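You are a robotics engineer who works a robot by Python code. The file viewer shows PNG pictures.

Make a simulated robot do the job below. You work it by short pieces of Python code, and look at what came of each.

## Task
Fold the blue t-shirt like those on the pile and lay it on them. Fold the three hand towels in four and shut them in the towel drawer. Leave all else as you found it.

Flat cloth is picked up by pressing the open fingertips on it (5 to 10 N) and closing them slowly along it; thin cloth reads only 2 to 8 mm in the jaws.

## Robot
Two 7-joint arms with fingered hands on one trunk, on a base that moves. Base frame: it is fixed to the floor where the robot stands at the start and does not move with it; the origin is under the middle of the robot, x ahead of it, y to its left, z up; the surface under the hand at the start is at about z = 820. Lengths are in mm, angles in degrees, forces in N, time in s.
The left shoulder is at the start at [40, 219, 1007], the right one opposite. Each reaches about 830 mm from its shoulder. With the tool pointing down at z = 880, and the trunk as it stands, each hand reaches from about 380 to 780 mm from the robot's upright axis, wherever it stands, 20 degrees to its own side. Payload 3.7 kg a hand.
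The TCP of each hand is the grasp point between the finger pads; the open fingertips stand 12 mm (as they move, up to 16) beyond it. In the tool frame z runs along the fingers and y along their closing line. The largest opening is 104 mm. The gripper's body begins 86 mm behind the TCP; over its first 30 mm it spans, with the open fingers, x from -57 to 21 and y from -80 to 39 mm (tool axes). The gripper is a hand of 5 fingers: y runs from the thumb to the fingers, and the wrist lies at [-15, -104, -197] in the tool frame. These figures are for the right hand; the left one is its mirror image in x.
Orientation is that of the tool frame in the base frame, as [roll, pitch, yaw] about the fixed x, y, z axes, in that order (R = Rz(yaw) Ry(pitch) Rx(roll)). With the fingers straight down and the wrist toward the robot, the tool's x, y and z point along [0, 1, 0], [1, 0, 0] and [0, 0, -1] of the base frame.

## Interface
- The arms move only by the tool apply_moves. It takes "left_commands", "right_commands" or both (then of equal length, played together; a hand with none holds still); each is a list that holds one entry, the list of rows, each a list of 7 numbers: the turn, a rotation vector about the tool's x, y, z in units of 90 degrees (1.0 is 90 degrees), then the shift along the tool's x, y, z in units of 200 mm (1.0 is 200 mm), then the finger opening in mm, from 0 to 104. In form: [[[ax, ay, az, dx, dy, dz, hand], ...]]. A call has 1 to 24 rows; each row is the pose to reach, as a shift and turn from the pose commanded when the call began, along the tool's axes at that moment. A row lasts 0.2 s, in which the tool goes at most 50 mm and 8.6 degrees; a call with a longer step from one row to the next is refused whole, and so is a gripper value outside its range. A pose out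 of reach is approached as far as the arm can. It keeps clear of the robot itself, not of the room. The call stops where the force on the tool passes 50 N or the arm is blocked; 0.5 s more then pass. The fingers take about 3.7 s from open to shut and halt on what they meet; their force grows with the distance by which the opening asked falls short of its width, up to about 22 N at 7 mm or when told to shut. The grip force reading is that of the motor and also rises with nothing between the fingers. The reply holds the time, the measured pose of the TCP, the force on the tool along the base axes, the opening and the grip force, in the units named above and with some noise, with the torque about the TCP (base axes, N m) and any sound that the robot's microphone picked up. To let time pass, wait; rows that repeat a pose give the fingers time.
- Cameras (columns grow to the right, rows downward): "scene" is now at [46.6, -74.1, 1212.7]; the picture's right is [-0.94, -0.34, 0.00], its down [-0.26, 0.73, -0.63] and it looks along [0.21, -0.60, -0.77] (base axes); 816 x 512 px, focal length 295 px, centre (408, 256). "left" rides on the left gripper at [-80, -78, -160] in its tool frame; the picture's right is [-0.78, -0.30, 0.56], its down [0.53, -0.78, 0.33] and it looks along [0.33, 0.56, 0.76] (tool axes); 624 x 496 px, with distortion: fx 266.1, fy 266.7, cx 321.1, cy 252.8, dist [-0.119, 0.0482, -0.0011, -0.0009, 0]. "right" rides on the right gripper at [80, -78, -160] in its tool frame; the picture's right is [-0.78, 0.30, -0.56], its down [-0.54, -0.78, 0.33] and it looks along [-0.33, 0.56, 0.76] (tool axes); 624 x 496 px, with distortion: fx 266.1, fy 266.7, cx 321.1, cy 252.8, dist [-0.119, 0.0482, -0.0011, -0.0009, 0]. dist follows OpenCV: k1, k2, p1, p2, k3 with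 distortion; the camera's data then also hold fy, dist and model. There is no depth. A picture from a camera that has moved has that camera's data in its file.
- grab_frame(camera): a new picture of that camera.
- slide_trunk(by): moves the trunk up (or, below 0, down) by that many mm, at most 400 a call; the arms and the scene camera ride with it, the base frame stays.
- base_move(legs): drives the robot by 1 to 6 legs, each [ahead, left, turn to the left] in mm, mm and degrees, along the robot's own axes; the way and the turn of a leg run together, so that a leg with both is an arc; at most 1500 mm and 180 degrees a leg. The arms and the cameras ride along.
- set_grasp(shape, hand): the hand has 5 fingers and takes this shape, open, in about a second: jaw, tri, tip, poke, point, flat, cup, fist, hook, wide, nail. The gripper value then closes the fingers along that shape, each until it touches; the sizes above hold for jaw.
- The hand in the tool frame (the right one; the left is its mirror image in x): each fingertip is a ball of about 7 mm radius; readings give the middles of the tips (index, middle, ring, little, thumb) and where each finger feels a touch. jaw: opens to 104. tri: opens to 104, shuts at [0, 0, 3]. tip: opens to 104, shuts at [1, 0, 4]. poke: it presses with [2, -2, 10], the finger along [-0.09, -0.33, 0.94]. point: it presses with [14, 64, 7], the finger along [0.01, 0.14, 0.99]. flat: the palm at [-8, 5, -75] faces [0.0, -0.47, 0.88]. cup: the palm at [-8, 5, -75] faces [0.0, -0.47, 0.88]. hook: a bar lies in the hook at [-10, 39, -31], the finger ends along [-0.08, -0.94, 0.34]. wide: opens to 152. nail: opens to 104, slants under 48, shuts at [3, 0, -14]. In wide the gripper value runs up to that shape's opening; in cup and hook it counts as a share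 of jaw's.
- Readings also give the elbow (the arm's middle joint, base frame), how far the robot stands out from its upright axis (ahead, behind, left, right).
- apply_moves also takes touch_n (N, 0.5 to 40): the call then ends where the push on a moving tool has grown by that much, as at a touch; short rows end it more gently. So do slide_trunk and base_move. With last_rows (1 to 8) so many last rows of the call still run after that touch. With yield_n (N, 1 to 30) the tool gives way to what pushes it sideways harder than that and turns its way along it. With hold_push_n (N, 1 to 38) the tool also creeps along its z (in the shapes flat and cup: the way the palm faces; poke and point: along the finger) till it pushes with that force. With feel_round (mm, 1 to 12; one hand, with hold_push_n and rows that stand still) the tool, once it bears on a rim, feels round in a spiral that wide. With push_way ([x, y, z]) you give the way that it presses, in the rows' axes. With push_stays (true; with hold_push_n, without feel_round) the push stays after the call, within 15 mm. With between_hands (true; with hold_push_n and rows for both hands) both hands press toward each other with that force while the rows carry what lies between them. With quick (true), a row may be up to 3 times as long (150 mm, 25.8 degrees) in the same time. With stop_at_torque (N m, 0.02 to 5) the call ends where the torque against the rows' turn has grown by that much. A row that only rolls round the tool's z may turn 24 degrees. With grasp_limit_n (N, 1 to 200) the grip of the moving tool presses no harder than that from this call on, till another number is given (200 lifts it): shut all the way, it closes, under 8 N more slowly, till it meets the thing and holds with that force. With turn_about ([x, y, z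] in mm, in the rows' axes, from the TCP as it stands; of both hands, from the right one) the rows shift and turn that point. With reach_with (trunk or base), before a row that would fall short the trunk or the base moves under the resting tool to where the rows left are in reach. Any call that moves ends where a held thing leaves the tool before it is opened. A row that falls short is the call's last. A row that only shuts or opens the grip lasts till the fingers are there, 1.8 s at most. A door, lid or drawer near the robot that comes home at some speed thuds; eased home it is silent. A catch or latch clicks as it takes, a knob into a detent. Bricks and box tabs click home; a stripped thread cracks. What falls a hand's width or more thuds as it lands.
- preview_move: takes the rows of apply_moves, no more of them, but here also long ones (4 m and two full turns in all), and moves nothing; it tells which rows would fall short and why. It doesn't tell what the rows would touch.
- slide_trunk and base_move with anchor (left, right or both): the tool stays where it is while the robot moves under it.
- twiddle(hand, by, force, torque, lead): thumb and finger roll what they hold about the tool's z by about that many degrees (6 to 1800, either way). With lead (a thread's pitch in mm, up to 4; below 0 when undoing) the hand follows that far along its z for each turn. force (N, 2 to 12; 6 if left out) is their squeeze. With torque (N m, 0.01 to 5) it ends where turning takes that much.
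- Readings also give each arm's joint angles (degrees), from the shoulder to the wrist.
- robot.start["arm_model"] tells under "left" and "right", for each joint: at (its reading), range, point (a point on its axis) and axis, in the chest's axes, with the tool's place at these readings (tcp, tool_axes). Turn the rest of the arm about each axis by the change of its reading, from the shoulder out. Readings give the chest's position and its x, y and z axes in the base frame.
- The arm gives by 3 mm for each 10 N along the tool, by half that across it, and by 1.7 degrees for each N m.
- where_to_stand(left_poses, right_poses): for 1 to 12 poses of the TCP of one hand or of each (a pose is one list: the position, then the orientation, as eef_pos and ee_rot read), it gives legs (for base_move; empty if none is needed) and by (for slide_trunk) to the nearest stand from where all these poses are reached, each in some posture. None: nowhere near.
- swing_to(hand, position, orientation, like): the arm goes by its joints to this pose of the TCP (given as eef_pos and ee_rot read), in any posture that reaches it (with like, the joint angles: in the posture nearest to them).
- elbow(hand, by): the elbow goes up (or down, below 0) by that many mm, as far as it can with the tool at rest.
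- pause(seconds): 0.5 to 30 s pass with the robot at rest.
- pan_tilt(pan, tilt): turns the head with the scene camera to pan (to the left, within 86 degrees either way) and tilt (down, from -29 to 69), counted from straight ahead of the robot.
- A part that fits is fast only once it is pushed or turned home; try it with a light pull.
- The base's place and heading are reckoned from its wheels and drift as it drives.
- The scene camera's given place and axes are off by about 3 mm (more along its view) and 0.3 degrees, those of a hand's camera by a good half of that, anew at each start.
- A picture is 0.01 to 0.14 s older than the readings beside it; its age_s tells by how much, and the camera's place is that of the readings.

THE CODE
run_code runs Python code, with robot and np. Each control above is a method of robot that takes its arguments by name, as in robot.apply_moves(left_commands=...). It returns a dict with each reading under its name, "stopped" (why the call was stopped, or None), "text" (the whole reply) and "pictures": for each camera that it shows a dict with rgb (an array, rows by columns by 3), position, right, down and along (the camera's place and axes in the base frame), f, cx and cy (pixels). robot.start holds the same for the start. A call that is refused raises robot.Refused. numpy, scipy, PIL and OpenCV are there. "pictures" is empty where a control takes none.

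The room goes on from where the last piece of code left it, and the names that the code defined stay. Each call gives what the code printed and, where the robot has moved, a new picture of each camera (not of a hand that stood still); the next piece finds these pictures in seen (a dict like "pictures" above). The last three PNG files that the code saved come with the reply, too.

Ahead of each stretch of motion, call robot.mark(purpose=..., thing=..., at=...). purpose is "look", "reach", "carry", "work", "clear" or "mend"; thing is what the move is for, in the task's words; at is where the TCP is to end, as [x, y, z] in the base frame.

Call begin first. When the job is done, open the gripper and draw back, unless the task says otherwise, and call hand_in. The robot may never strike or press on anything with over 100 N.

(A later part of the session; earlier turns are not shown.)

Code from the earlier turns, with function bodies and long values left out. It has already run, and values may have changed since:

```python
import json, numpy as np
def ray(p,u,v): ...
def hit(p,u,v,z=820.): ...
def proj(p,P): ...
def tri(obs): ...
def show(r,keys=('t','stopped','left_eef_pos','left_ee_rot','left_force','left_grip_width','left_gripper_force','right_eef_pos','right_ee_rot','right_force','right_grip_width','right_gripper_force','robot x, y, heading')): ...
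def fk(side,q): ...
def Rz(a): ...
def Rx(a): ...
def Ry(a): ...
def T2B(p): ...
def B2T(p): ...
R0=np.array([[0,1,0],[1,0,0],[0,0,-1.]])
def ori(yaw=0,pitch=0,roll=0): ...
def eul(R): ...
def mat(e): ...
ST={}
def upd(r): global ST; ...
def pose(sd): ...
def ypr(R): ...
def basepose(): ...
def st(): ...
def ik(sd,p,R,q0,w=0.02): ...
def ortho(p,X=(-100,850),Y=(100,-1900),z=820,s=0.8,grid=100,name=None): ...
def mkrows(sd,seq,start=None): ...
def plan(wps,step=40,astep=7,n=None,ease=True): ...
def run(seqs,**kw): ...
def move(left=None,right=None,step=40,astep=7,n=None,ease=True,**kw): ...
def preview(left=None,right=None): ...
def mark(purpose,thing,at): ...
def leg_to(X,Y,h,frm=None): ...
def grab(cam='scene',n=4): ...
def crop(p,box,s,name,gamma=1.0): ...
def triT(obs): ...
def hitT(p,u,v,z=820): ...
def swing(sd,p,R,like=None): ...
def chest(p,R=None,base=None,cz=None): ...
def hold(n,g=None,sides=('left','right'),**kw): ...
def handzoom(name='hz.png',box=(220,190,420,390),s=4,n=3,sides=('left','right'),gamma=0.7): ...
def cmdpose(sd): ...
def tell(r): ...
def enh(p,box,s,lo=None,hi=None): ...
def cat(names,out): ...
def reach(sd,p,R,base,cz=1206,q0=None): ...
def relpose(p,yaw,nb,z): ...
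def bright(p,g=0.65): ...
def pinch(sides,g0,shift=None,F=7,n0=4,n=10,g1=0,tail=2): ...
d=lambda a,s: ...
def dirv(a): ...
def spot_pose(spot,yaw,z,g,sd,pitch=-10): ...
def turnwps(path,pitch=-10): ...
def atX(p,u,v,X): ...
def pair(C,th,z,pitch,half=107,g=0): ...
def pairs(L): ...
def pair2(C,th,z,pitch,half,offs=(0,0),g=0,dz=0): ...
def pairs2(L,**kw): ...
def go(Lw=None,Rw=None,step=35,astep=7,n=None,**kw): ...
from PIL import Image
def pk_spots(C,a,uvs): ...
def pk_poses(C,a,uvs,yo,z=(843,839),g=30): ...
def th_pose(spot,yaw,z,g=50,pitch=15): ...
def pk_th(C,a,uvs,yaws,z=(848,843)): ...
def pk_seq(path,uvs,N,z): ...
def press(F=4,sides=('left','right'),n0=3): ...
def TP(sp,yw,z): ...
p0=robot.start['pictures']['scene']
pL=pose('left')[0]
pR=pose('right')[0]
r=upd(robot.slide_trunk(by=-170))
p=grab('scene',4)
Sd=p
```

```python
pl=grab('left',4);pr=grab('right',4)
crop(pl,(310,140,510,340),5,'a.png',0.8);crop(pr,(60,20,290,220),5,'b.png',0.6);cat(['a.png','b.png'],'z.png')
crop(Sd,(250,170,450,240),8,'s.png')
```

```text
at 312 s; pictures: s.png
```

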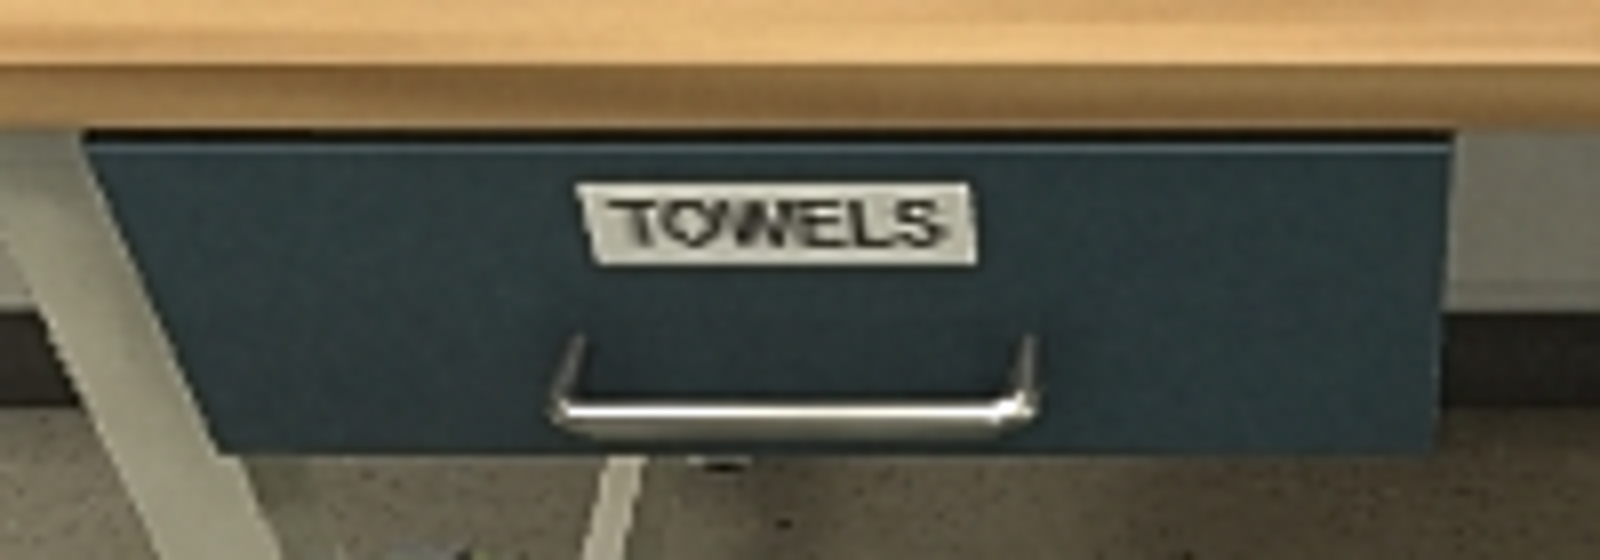

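```python
crop(pl,(310,140,510,340),5,'a1.png',0.8);crop(pr,(60,20,290,220),5,'b1.png',0.6);cat(['a1.png','b1.png'],'z2.png')
S=lambda u,v:(Sd,250+u/8-0.5,170+v/8-0.5)
print('front bottom right',triT([S(1437,455),(pl,501,224),(pr,234,212)]))
print('front top right',triT([S(1452,147),(pl,457,156),(pr,277,153)]))
print('label tr',triT([S(968,184),(pl,382,222),(pr,195,99)]))
print('bar right',triT([S(1020,415),(pl,415,256),(pr,171,140)]))
print('bar left',triT([S(570,415),(pl,338,307),(pr,91,75)]))
```

```text
front bottom right (array([   3.9, -534.2,  652.9]), array([2.1, 1.7, 2.7]))
front top right (array([   6.2, -534.4,  789.3]), array([3.7, 1.7, 2.7]))
label tr (array([   4.1, -371.4,  772.6]), array([2.5, 2.3, 3.2]))
bar right (array([ -25.7, -383.7,  698.8]), array([0.6, 2.9, 3.5]))
bar left (array([ -33.7, -231.4,  702.6]), array([3.3, 3.5, 4.9]))
at 312 s; pictures: none, as the robot has not moved
```

```python
for pit in (65,72,80):
    for X in (-26,-200,-330,-400):
        print(pit,X,reach('left',np.array([X,-305,701.]),ori(0,pit),basepose(),cz=1036))
```

```text
65 -26 ([31, 0, -10, 47, 21, 26, -16], np.float64(0.1), np.float64(0.0), array([ 218.,  217., -263.]))
65 -200 ([-5, -3, -3, 93, 8, 14, -12], np.float64(0.0), np.float64(0.0), array([  31.,  201., -317.]))
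65 -330 ([15, 46, -79, 111, -83, -78, 115], np.float64(0.1), np.float64(0.0), array([ 104.,  436., -224.]))
65 -400 ([-41, 1, -7, 116, 10, 28, -14], np.float64(0.1), np.float64(0.0), array([-153.,  222., -253.]))
72 -26 ([35, 1, -18, 35, 25, 41, -13], np.float64(0.2), np.float64(0.0), array([ 237.,  223., -248.]))
72 -200 ([-4, 0, -7, 86, 14, 27, -15], np.float64(0.0), np.float64(0.0), array([  40.,  219., -318.]))
72 -330 ([-26, 2, -8, 104, 12, 32, -15], np.float64(0.1), np.float64(0.0), array([ -83.,  227., -293.]))
72 -400 ([-38, 4, -10, 110, 13, 39, -16], np.float64(0.1), np.float64(0.0), array([-140.,  238., -262.]))
80 -26 ([46, -2, -29, 9, 30, 63, -6], np.float64(6.7), np.float64(0.5), array([ 278.,  203., -209.]))
80 -200 ([37, 33, -91, 78, -83, -84, 135], np.float64(0.1), np.float64(0.0), array([ 205.,  376., -223.]))
80 -330 ([-23, 5, -11, 96, 15, 45, -16], np.float64(0.1), np.float64(0.0), array([ -65.,  243., -299.]))
80 -400 ([-34, 6, -12, 102, 14, 51, -17], np.float64(0.1), np.float64(0.0), array([-121.,  251., -273.]))
at 312 s; pictures: none, as the robot has not moved
```

```python
mark('reach','towel drawer',(-28,-305,701))
r=go([((-160,-298,728),ori(-3,64),60),((-78,-305,706),ori(0,70),52)],None,step=36)
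pl=grab('left',4);p=grab('scene',3); st()
crop(pl,(200,150,520,420),4,'z.png',0.7);crop(p,(250,170,450,300),6,'s.png')
print(ST.get('left_fingertips',[k for k in ST]))
```

```text
t 315.5 stop None base [-744.4 -476.1    0.4] chest z 1036.0
  left [ -78.  -305.8  704.9] [-0.  69.7 -0. ] F [-0.3  0.3 -0.5] w 51.5 gf 0.0 jaw q [24, 12, -31, 61, 57, 35, -35] elb [-567.1 -200.3  758.1]
  right [-295.5 -686.6  788.5] [12.4 30.3  0.1] F [ 0.2  0.1 -0.3] w 59.2 gf 0.1 jaw q [25, 70, -50, 136, -2, -50, 73] elb [-640.  -985.3  930.1]
[[-5.6, 32.8, 4.0], [11.0, 32.7, 4.4], [28.0, 34.4, 0.6], [43.1, 35.8, -11.0], [0.6, -33.0, 3.4]]
at 316 s; pictures: scene, left, z.png, s.png
```

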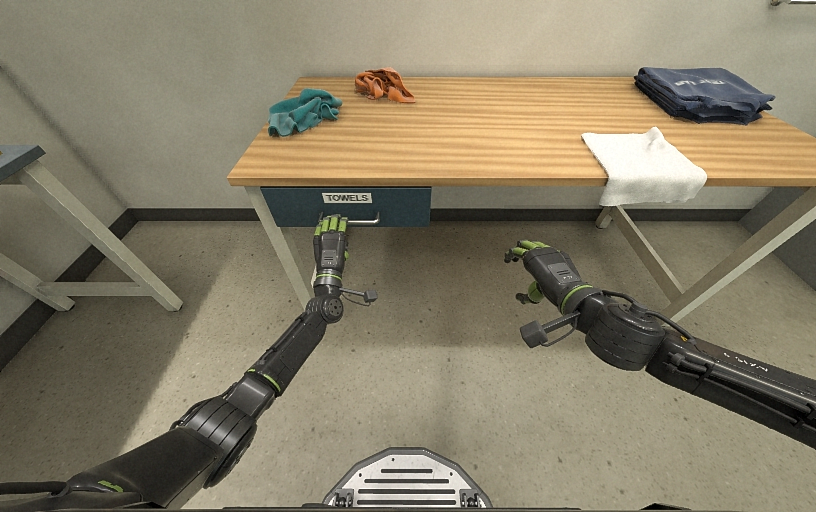

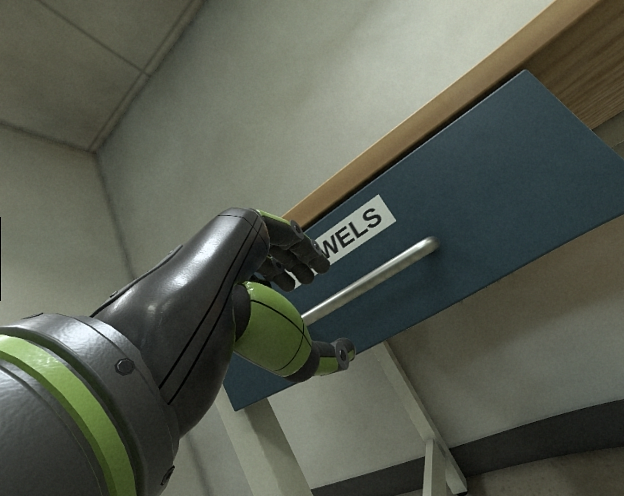

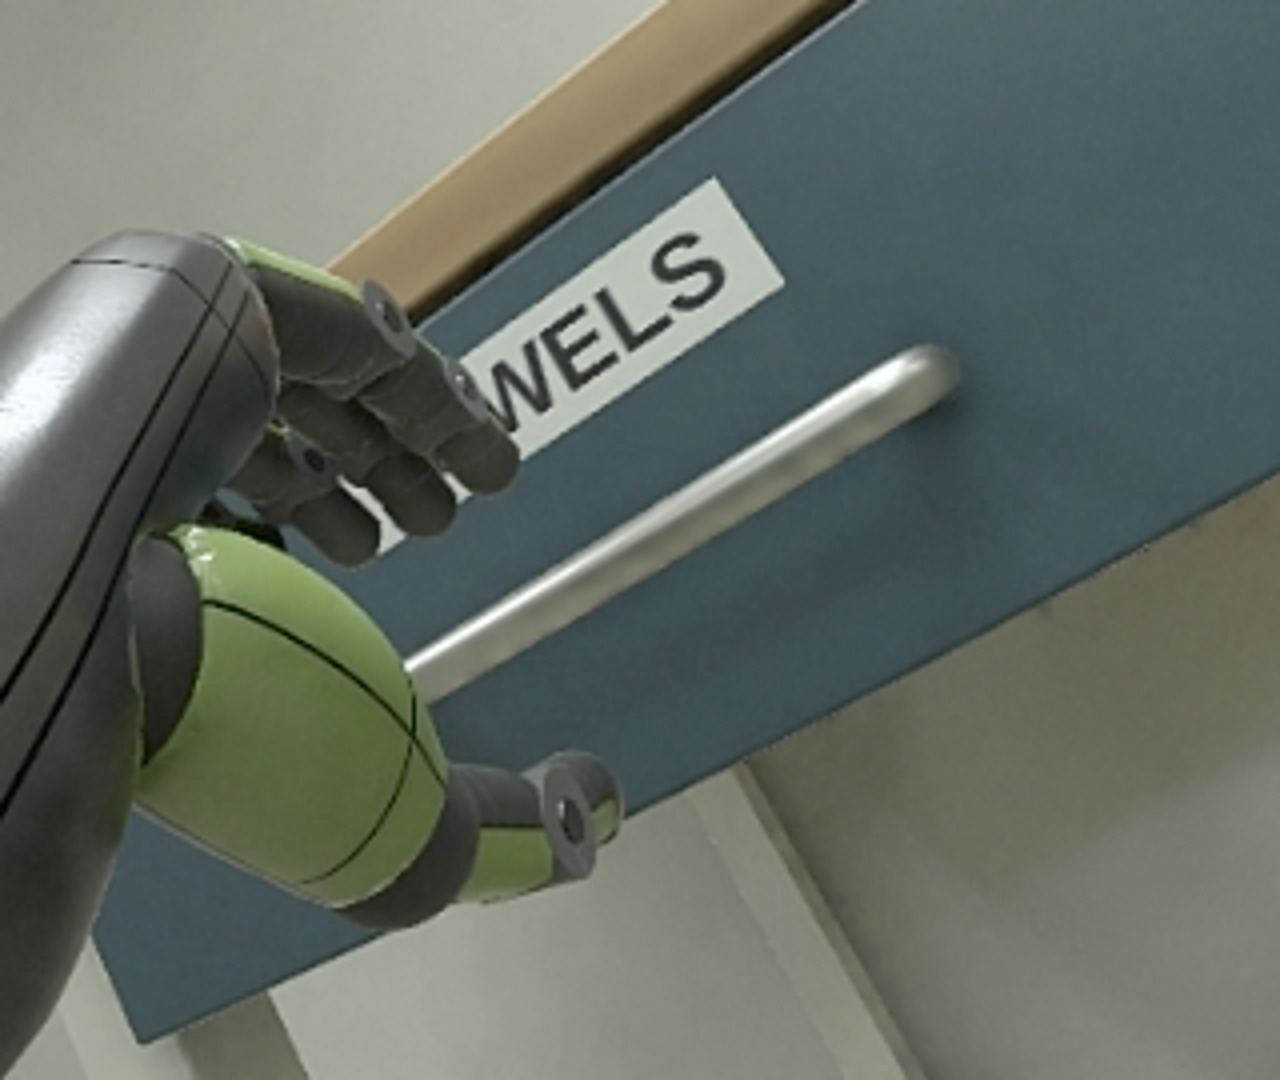

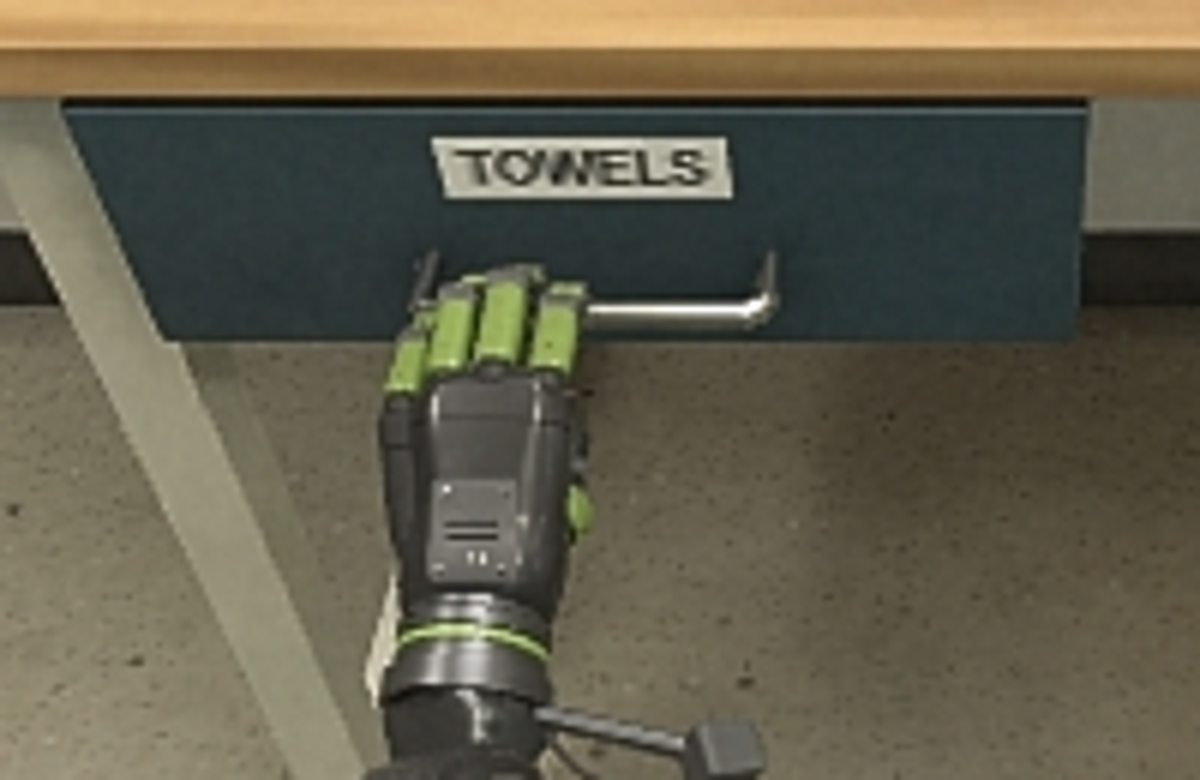

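```python
for X in (-38,-33,-28,-23):
    print(X,atX(pl,200+440/4-.5,150+672/4-.5,X),atX(pl,200+870/4-.5,150+405/4-.5,X),atX(Sd,250+800/8-.5,170+418/8-.5,X))
print('label tr',triT([S(968,184),(pl,200+716/4-.5,150+178/4-.5),(pr,195,99)]))
print('label br',triT([S(977,264),(pl,200+786/4-.5,150+282/4-.5)]))
```

```text
-38 [ -38.  -267.6  704.8] [ -38.  -378.3  706.3] [ -38.  -310.1  708.6]
-33 [ -33.  -264.8  705.2] [ -33.  -378.1  706.8] [ -33.  -308.7  704.2]
-28 [ -28.  -262.   705.6] [ -28.  -377.9  707.2] [ -28.  -307.4  699.8]
-23 [ -23.  -259.3  706. ] [ -23.  -377.7  707.6] [ -23.  -306.1  695.4]
label tr (array([   0.3, -373.2,  774.4]), array([3.9, 3.1, 4. ]))
label br (array([   0.1, -373.4,  744.9]), array([2.7, 2.7]))
at 316 s; pictures: none, as the robot has not moved
```

```python
r=go([((-31,-312,705.5),ori(0,72),38)],None,step=16,touch_n=8)
r=hold(1,g={'left':[0]},sides=('left',)); st(); print(r['text'])
```

```text
t 320.8 stop None base [-744.4 -476.2    0.3] chest z 1036.3
  left [ -28.9 -310.6  704.4] [-0.4 72.1  0.3] F [ 2.7  0.  -0.1] w 0.0 gf 22.4 jaw q [37, 7, -38, 37, 51, 44, -22] elb [-505.8 -228.3  794. ]
  right [-295.2 -687.1  788. ] [12.4 30.3  0.1] F [ 0.1 -0.  -0.3] w 59.2 gf 0.1 jaw q [25, 70, -50, 136, -2, -50, 73] elb [-640.  -985.3  930.1]
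t: 320.8
left_eef_pos: [163.9, -504.7, 704.4]
left_ee_rot: [107.9, -0.1, 65.4]
left_force: [2.5, -1.1, -0.1]
left_mean force: [0.52, 0.1, 0.56]
left_moment: [0.12, -0.12, -0.06]
left_grip_width: 0.0
left_gripper_force: 22.4
left_shape: jaw
left_fingertips: [[-4.6, 3.1, 3.8], [10.6, 2.4, 2.3], [27.9, 5.2, 0.2], [43.3, 8.1, -12.0], [-0.1, -8.6, 1.7]]
left_touch: [[-4.5, 4.0, -6.4], [11.1, 1.0, -3.6], [28.3, 2.7, -5.0], [43.2, 3.9, -10.9], [0.5, -6.2, -5.3]]
left_joint angles: [37.1, 6.8, -37.5, 37.2, 51.0, 44.3, -22.2]
left_elbow: [-235.9, -232.0, 794.0]
right_eef_pos: [-234.5, -736.8, 788.0]
right_ee_rot: [149.7, -0.1, 78.0]
right_force: [0.1, -0.1, -0.3]
right_mean force: [0.22, -0.03, -0.3]
right_moment: [0.01, -0.02, 0.0]
right_grip_width: 59.2
right_gripper_force: 0.1
right_shape: jaw
right_fingertips: [[6.5, 37.2, 4.7], [-10.8, 37.2, 4.3], [-27.3, 37.6, 0.1], [-42.6, 39.1, -12.4], [0.5, -37.9, 2.2]]
right_joint angles: [24.8, 70.0, -50.3, 136.0, -2.0, -49.9, 73.4]
right_elbow: [-672.0, -865.2, 930.1]
left joints allow a turn about the tool's z of: [140.0, -80.0]
trunk travel left (down, up): [-274.0, 198.0]
robot x, y, heading: [-555.8, -358.6, -24.2]
stands out: [730.0, 410.0, 320.0, 580.0]
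chest position: [-557.0, -357.7, 1036.3]
chest axes: [[0.9131, -0.4076, -0.0015], [0.4076, 0.9131, 0.0013], [0.0009, -0.0018, 1.0]]
head pan, tilt: [-0.1, 47.9]
at 321 s; pictures: scene, left
```

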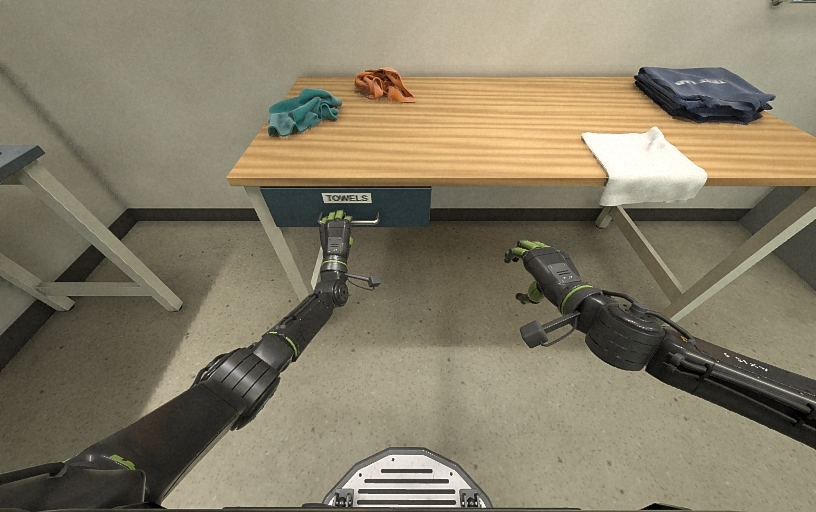

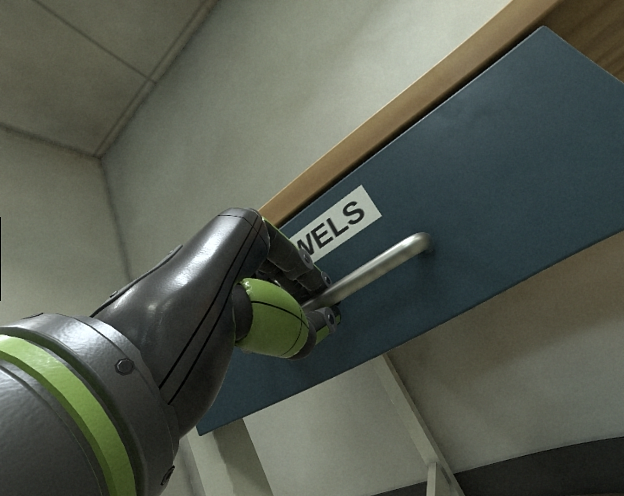

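```python
p0_,R0_=cmdpose('left')
mark('work','towel drawer',p0_+[-250,0,0])
r=go([(p0_+[-250,0,0],R0_,0)],None,step=22,yield_n=6); st(); print([l for l in r['text'].split('\n') if 'sound' in l or 'heard' in l or 'touch' in l])
p=grab('scene',3); crop(p,(150,130,550,430),4,'s.png')
```

```text
t 323.9 stop None base [-744.4 -476.1    0.4] chest z 1036.1
  left [-280.4 -310.9  703.6] [-0.1 72.   0.3] F [ 2.  -1.2 -0.5] w 0.0 gf 22.3 jaw q [-12, 17, -25, 99, 53, 39, -45] elb [-756.5 -170.   733.8]
  right [-296.  -687.   788.4] [12.4 30.3  0.1] F [ 0.2 -0.  -0.2] w 59.2 gf 0.1 jaw q [25, 70, -50, 136, -2, -50, 73] elb [-640.  -985.3  930.1]
['left_touch: [[-5.2, 2.8, -6.0], [10.9, 1.4, -3.5], [27.0, 2.0, -4.2], [43.4, 4.0, -11.1], [1.1, -6.7, -6.4]]']
at 324 s; pictures: scene, left, s.png
```

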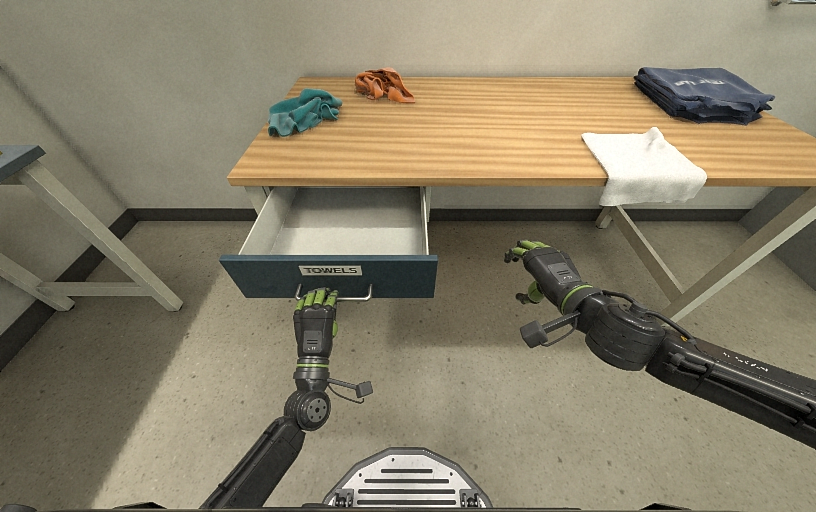

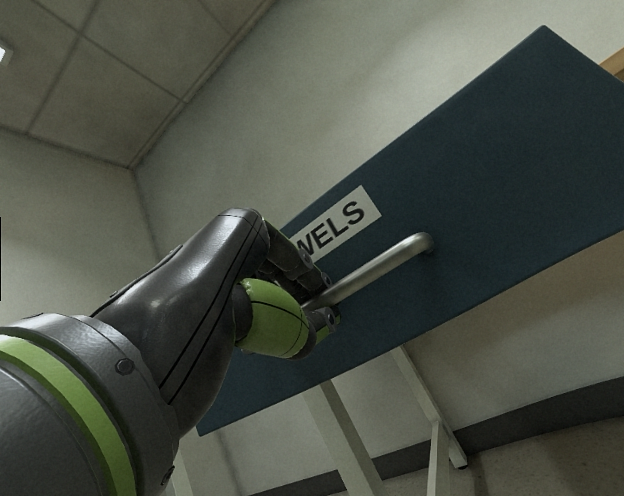

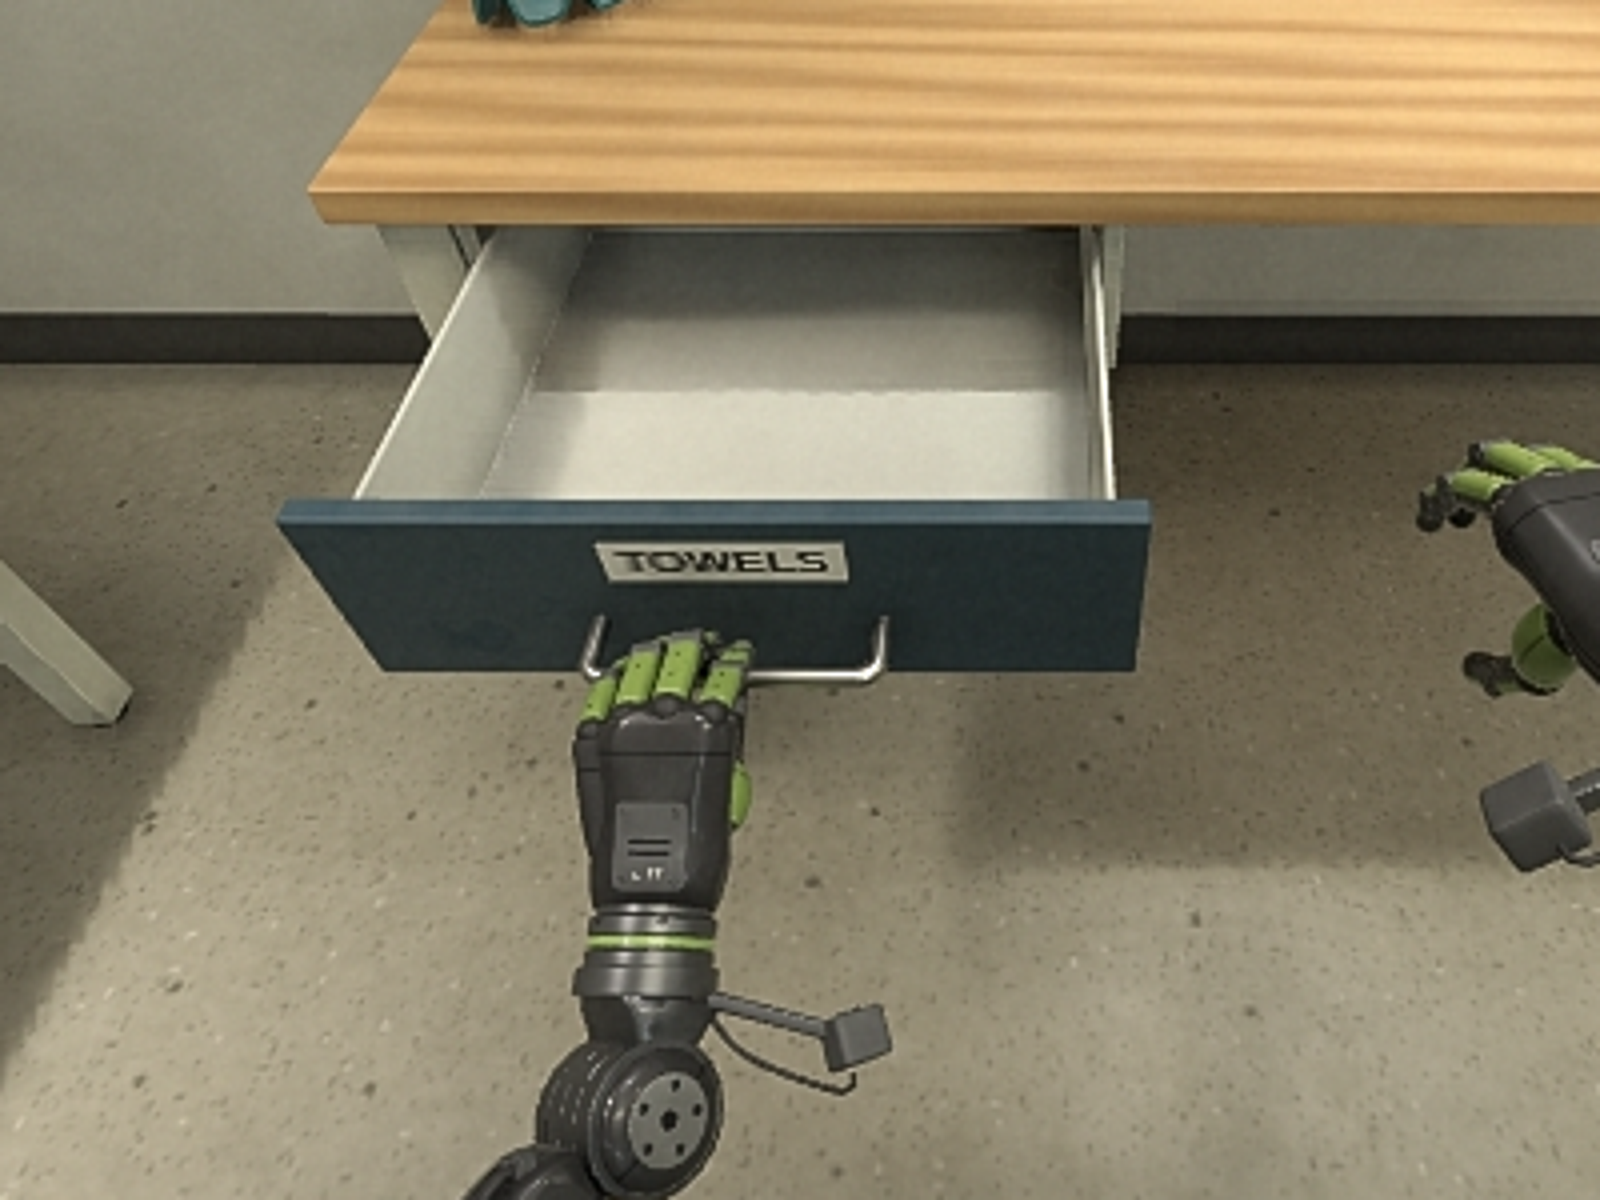

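```python
S=lambda u,v:(150+u/4-0.5,130+v/4-0.5)
for z in (660,665,670):
    print(z,[hitT(p,*S(*uv),z) for uv in [(595,233),(1080,233),(482,497),(1090,497)]])
print([hitT(p,*S(*uv),789) for uv in [(290,500),(1148,502),(278,520)]])
for z in (765,775,785): print(z,[hitT(p,*S(*uv),z) for uv in [(360,497),(495,230),(1108,497),(1084,230)]])
p0_,R0_=cmdpose('left')
mark('work','towel drawer',p0_+[-130,0,0])
r=go([(p0_+[-130,0,0],R0_,0)],None,step=14,yield_n=6,touch_n=9); st()
p=grab('scene',3); crop(p,(150,130,550,430),4,'s.png')
```

```text
660 [array([189.3, -98.2, 660. ]), array([ 191.3, -508. ,  660. ]), array([-113.2,  -99.4,  660. ]), array([-111. , -508.8,  660. ])]
665 [array([ 182.2, -101.5,  665. ]), array([ 184.2, -507.7,  665. ]), array([-117.8, -102.6,  665. ]), array([-115.6, -508.5,  665. ])]
670 [array([ 175. , -104.7,  670. ]), array([ 177. , -507.4,  670. ]), array([-122.3, -105.8,  670. ]), array([-120.1, -508.2,  670. ])]
[array([-233.6,  -82.1,  789. ]), array([-232.6, -531.6,  789. ]), array([-247.6,  -81.9,  789. ])]
765 [array([-209.4,  -99.2,  765. ]), array([ 42.5, -95.2, 765. ]), array([-207.2, -512.7,  765. ]), array([  44.5, -504.9,  765. ])]
775 [array([-218.5, -107.1,  775. ]), array([  28.1, -103.1,  775. ]), array([-216.3, -511.9,  775. ]), array([  30.1, -504.3,  775. ])]
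785 [array([-227.7, -114.9,  785. ]), array([  13.8, -111. ,  785. ]), array([-225.5, -511.1,  785. ]), array([  15.7, -503.7,  785. ])]
  >> stopped in row 8 (left hand): the force on the tool changed by as much as was asked; the commanded pose now lies on the row's line, as far along as the tool got
STOPPED stopped in row 8 (left hand): the force on the tool changed by as much as was asked; the commanded pose now lies on the row's line, as far along as the tool got
t 328.3 stop stopped in row 8 (left hand): the force on the tool changed by as much as was asked; the commanded pose now lies on the row's line, as far along as the tool got base [-744.4 -476.1    0.4] chest z 1036.1
  left [-366.7 -310.8  702.7] [-1.1 72.   1.3] F [ 4.3 -1.7 -0.6] w 0.3 gf 22.5 jaw q [-26, 20, -27, 108, 48, 46, -45] elb [-825.8 -153.2  758.9]
  right [-296.2 -686.9  788.6] [12.4 30.4  0.1] F [ 0.3 -0.2 -0.3] w 59.2 gf 0.0 jaw q [25, 70, -50, 136, -2, -50, 73] elb [-640.  -985.3  930.1]
at 328 s; pictures: scene, left, s.png
```

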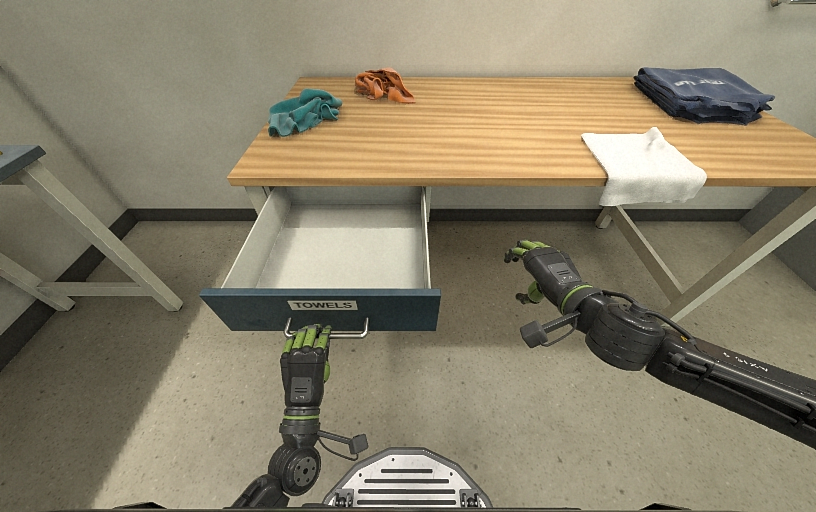

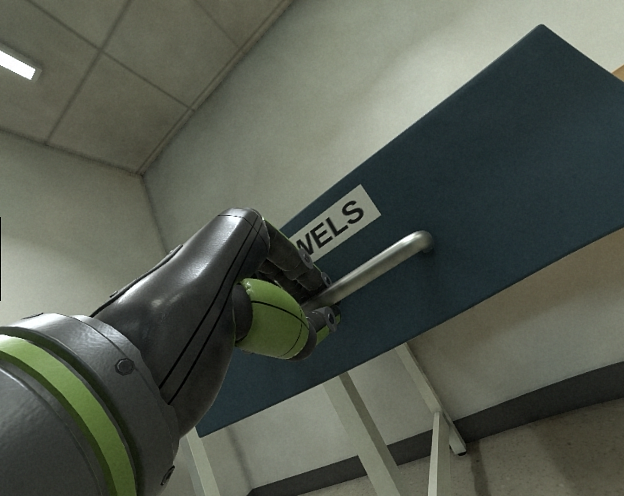

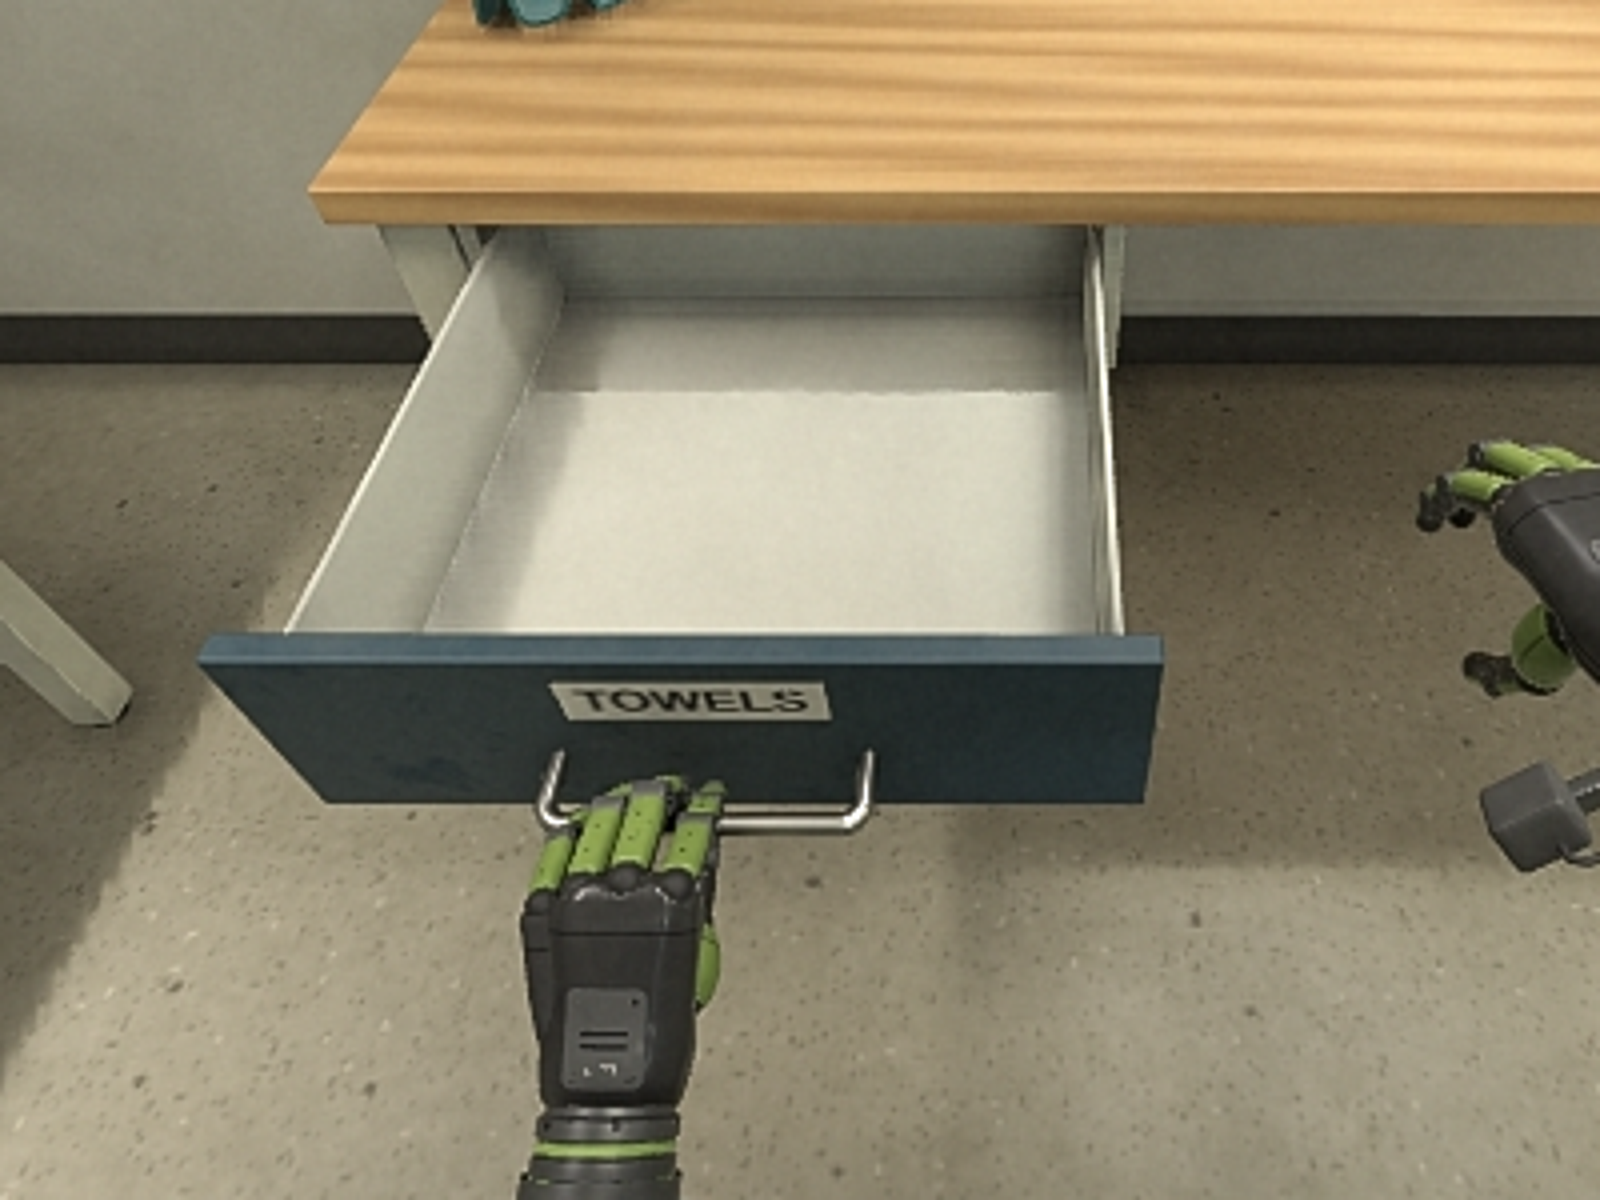

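```python
def ep(C,z,pitch,half,g,toe=15,th=0,dz=0,dx=0):
    c=np.array(C,float); n=dirv(th+90)[:2]; f=dirv(th)[:2]
    B=Rz(th)@Ry(-pitch)
    return ([*(c+half*n+dx*f),z+dz],B@Rx(-toe)@R0,g),([*(c-half*n-dx*f),z-dz],B@Rx(toe)@R0,g)
def eps(L,**kw):
    P=[ep(*a,**kw) for a in L]; return [p[0] for p in P],[p[1] for p in P]
L,R=ep((0,0),800,82,92,100)
print(L[1]@np.array([15,-104,-197.]),R[1]@np.array([-15,-104,-197.]),L[1]@np.array([-80,-78,-160.]))
for base,C,z,pit in [((-575,-1110,0),(-110,-1110),801,82),((-575,-1110,0),(10,-1110),801,82),((-575,-1110,0),(-22,-1110),828,82),((-575,-1110,0),(10,-1110),1110,55),
                     ((-690,-305,0),(-172,-305),940,45),((-690,-305,0),(-35,-305),800,30),((-690,-305,0),(-137,-305),690,15)]:
    L,R=ep(C,z,pit,92,0)
    a=reach('left',np.array(L[0]),L[1],np.array(base,float),cz=1110)
    print(C,z,pit,a,'wrist',(L[0]+L[1]@np.array([15,-104,-197.])).round())
```

```text
[-199.1   65.5  -77. ] [-199.1  -65.5  -77. ] [-184.4  -35.9  -52.9]
(-110, -1110) 801 82 ([-10, 9, -21, 92, 15, 41, -10], np.float64(0.1), np.float64(0.0), array([   1.,  261., -313.])) wrist [-309. -953.  724.]
(10, -1110) 801 82 ([11, 6, -23, 70, 18, 42, -6], np.float64(0.1), np.float64(0.0), array([ 118.,  248., -307.])) wrist [-189. -953.  724.]
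(-22, -1110) 828 82 ([4, 7, -20, 84, 16, 35, -7], np.float64(0.1), np.float64(0.0), array([  79.,  250., -314.])) wrist [-221. -953.  751.]
(10, -1110) 1110 55 ([46, 21, -30, 120, 2, -64, 43], np.float64(0.0), np.float64(0.0), array([ 267.,  325., -196.])) wrist [-202. -953. 1132.]
(-172, -305) 940 45 ([17, 23, -30, 129, -10, -56, 46], np.float64(0.0), np.float64(0.0), array([ 145.,  333., -278.])) wrist [-377. -148.  998.]
(-35, -305) 800 30 ([32, 15, -32, 84, 3, -39, 41], np.float64(0.0), np.float64(0.0), array([ 217.,  294., -253.])) wrist [-218. -148.  909.]
(-137, -305) 690 15 ([19, 19, -36, 91, 5, -46, 45], np.float64(0.0), np.float64(0.0), array([ 156.,  314., -281.])) wrist [-286. -148.  843.]
at 328 s; pictures: none, as the robot has not moved
```

```python
p0_,R0_=cmdpose('left')
mark('clear','towel drawer',p0_+[-40,0,120])
r=hold(1,g={'left':[36]},sides=('left',))
b=basepose(); L,R=ep((b[0]+440,b[1]),905,80,95,100)
pR=pose('right')[0]
r=go([(p0_+[-32,0,8],R0_,46),((-412,-320,775),ori(-3,72),65),((-385,-350,865),ori(-9,76),85),L],
     [(pR+[-2,0,15],ori(12,34),62),((-305,-675,845),ori(13,48),75),((-310,-630,890),ori(14,66),90),R],step=36)
if r:
    mark('reach','white hand towel',(-135,-1020,905))
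    r=upd(robot.base_move(legs=[leg_to(-575,-1112,0)])); tell(r); st()
    p=grab('scene',3); ortho(p,X=(-150,400),Y=(-850,-1400),s=1.8,grid=50,name='s.png')
```

```text
t 338.1 stop None base [ -578.2 -1117.7     0.4] chest z 1036.2
  left [ -135.6 -1022.7   905.9] [ -0.6  79.9 -14.4] F [-0.2  0.8 -0.8] w 94.9 gf 0.1 jaw q [-14, 4, -16, 131, 64, 2, -62] elb [-598.6 -883.8  725. ]
  right [ -133.1 -1212.6   904.6] [ 0.3 79.9 14.9] F [ 0.4 -0.5 -0.7] w 99.8 gf 0.1 jaw q [10, 41, -50, 131, -82, -48, 102] elb [ -477.9 -1531.    793.1]
at 338 s; pictures: scene, right, left, s.png
```

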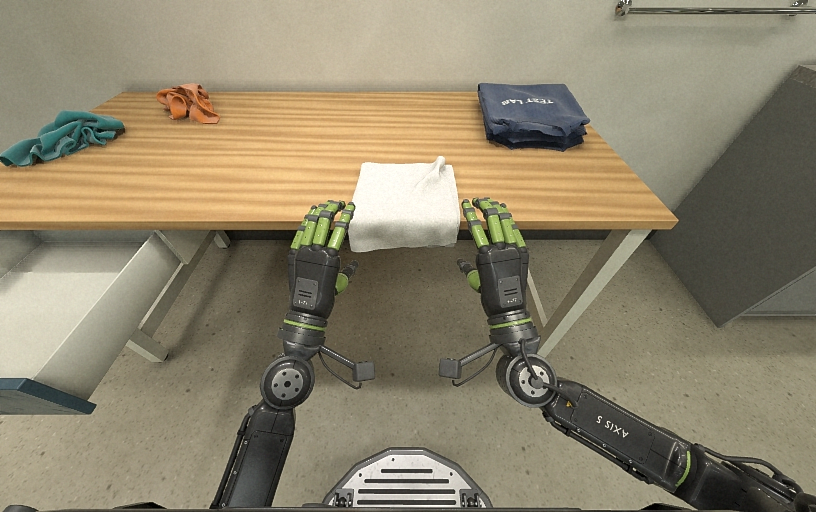

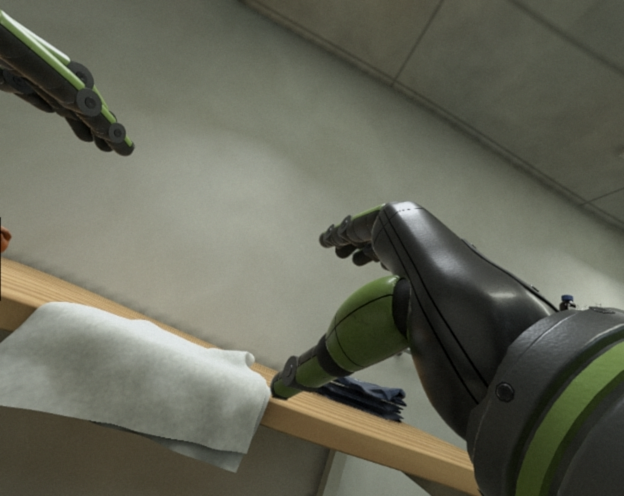

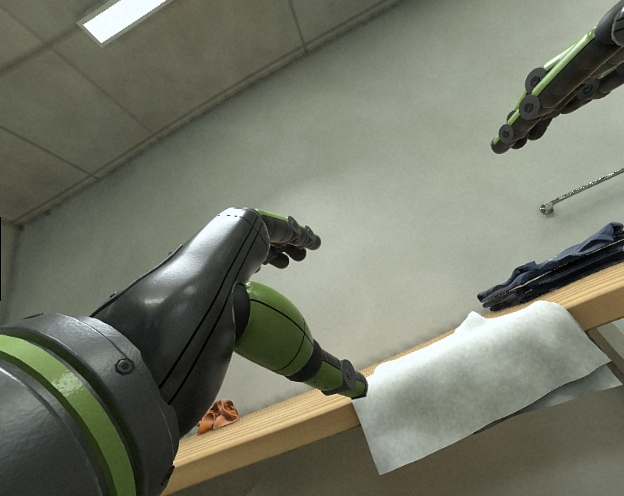

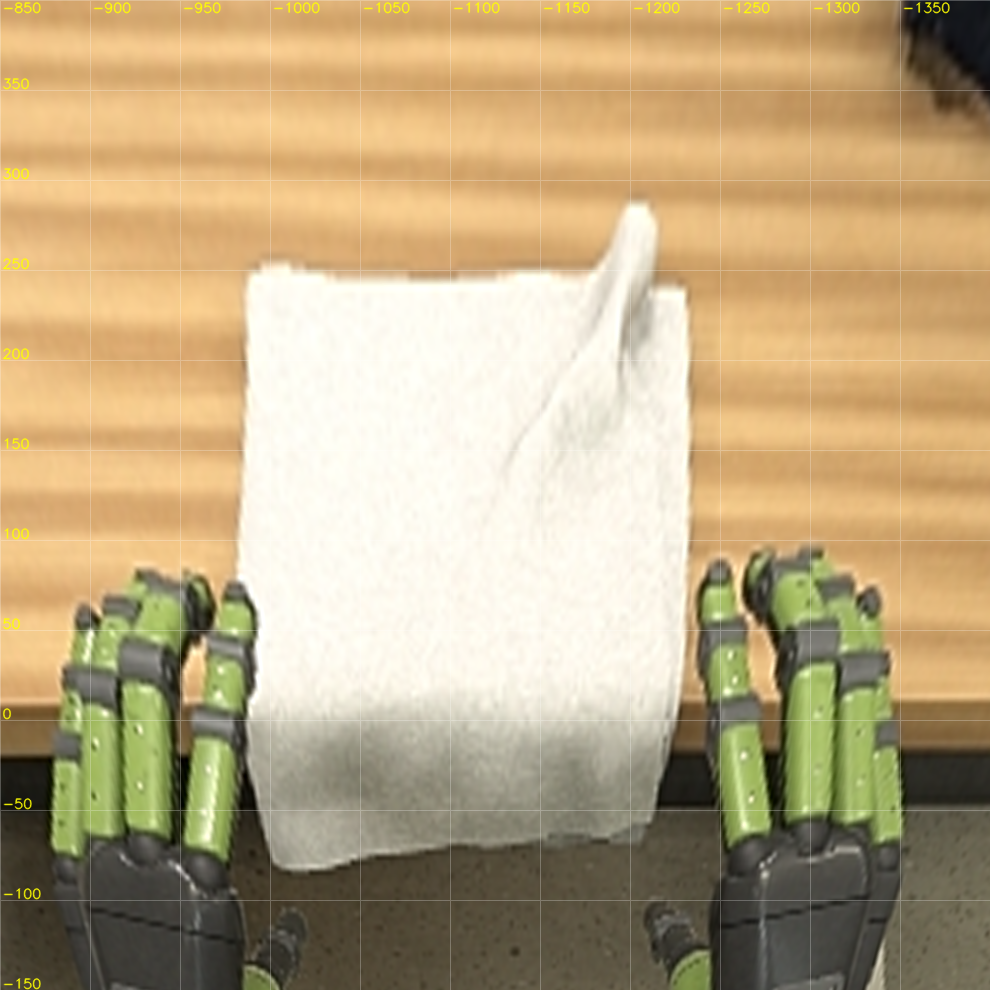

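```python
pl=grab('left',3);pr=grab('right',3)
print('left corner',triT([(pl,381,474),(p,356.5,251)]))
print('right lower',triT([(pl,621,385),(pr,237,472)]))
print('right top',triT([(pl,609,364),(pr,247,453)]))
print('table edge',hitT(pl,250,418,821),hitT(pl,600,305,821),hitT(pr,400,428,821),hitT(p,200,221.5,821))
print('left side at edge',atX(pl,358,405,-3),'right side',atX(pr,268,400,-5))
print([atX(pr,*uv,-18) for uv in [(5,407),(100,423),(170,437)]])
crop(pl,(340,280,624,496),3,'a.png');crop(pr,(0,280,300,496),3,'b.png');cat(['a.png','b.png'],'z.png')
```

```text
left corner (array([ -22.8, -994.3,  756.6]), array([3.4, 3.4]))
right lower (array([    0.9, -1226.5,   748.1]), array([4.2, 4.2]))
right top (array([   -3.6, -1228.1,   766.7]), array([3.3, 3.3]))
table edge [ 514.7 -529.8  821. ] [  -36.9 -1236.    821. ] [  217.  -1539.9   821. ] [   3.7 -663.   821. ]
left side at edge [  -3.  -989.7  817.9] right side [   -5.  -1227.6   816.7]
[array([  -18. , -1025.2,   744.7]), array([  -18. , -1093.6,   751. ]), array([  -18. , -1153.6,   758.5])]
at 338 s; pictures: z.png
```

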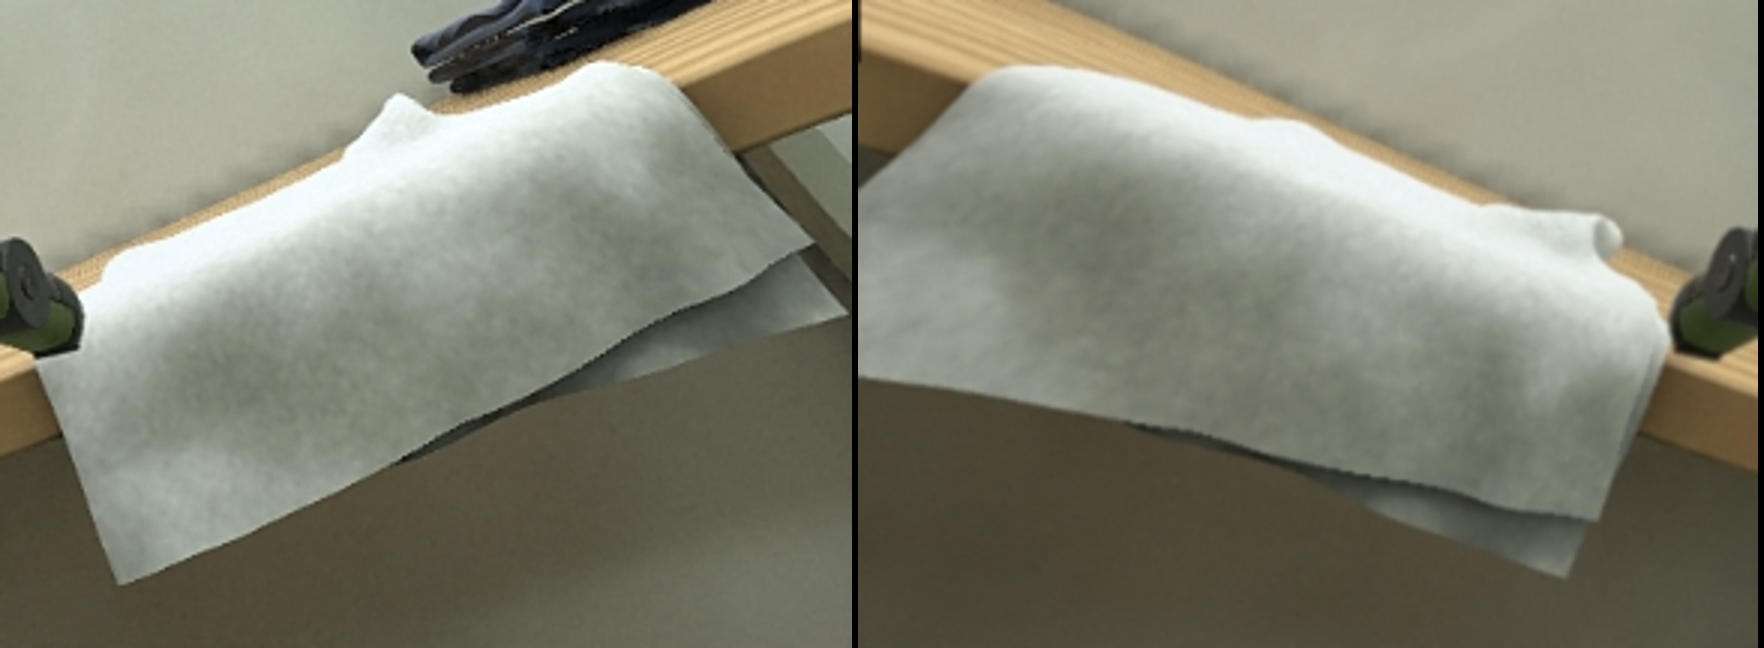

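```python
Yc=-1109.5
mark('reach','white hand towel',(-30,Yc+92,827))
Lw,Rw=eps([((-105,Yc),830,82,92,104),((-60,Yc),791,82,92,104),((-15,Yc),788,82,92,104),((20,Yc),788,82,92,104)])
r=go(Lw,Rw,step=26)
if r:
    handzoom('z.png',(180,170,500,470),3,2)
    st()
```

```text
t 341.3 stop None base [ -578.2 -1117.7     0.4] chest z 1036.6
  left [   19.8 -1018.4   787.6] [ -0.   81.9 -15.1] F [-0.2  0.4  0. ] w 98.3 gf 0.0 jaw q [18, 19, -38, 82, 51, 38, -28] elb [-432.3 -806.9  751.9]
  right [   20.5 -1202.    787.5] [-1.2 81.9 15.8] F [ 0.5 -0.3 -0.6] w 96.4 gf 0.0 jaw q [27, 26, -57, 82, -106, -50, 141] elb [ -391.  -1457.3   781.9]
at 342 s; pictures: scene, right, left, z.png
```

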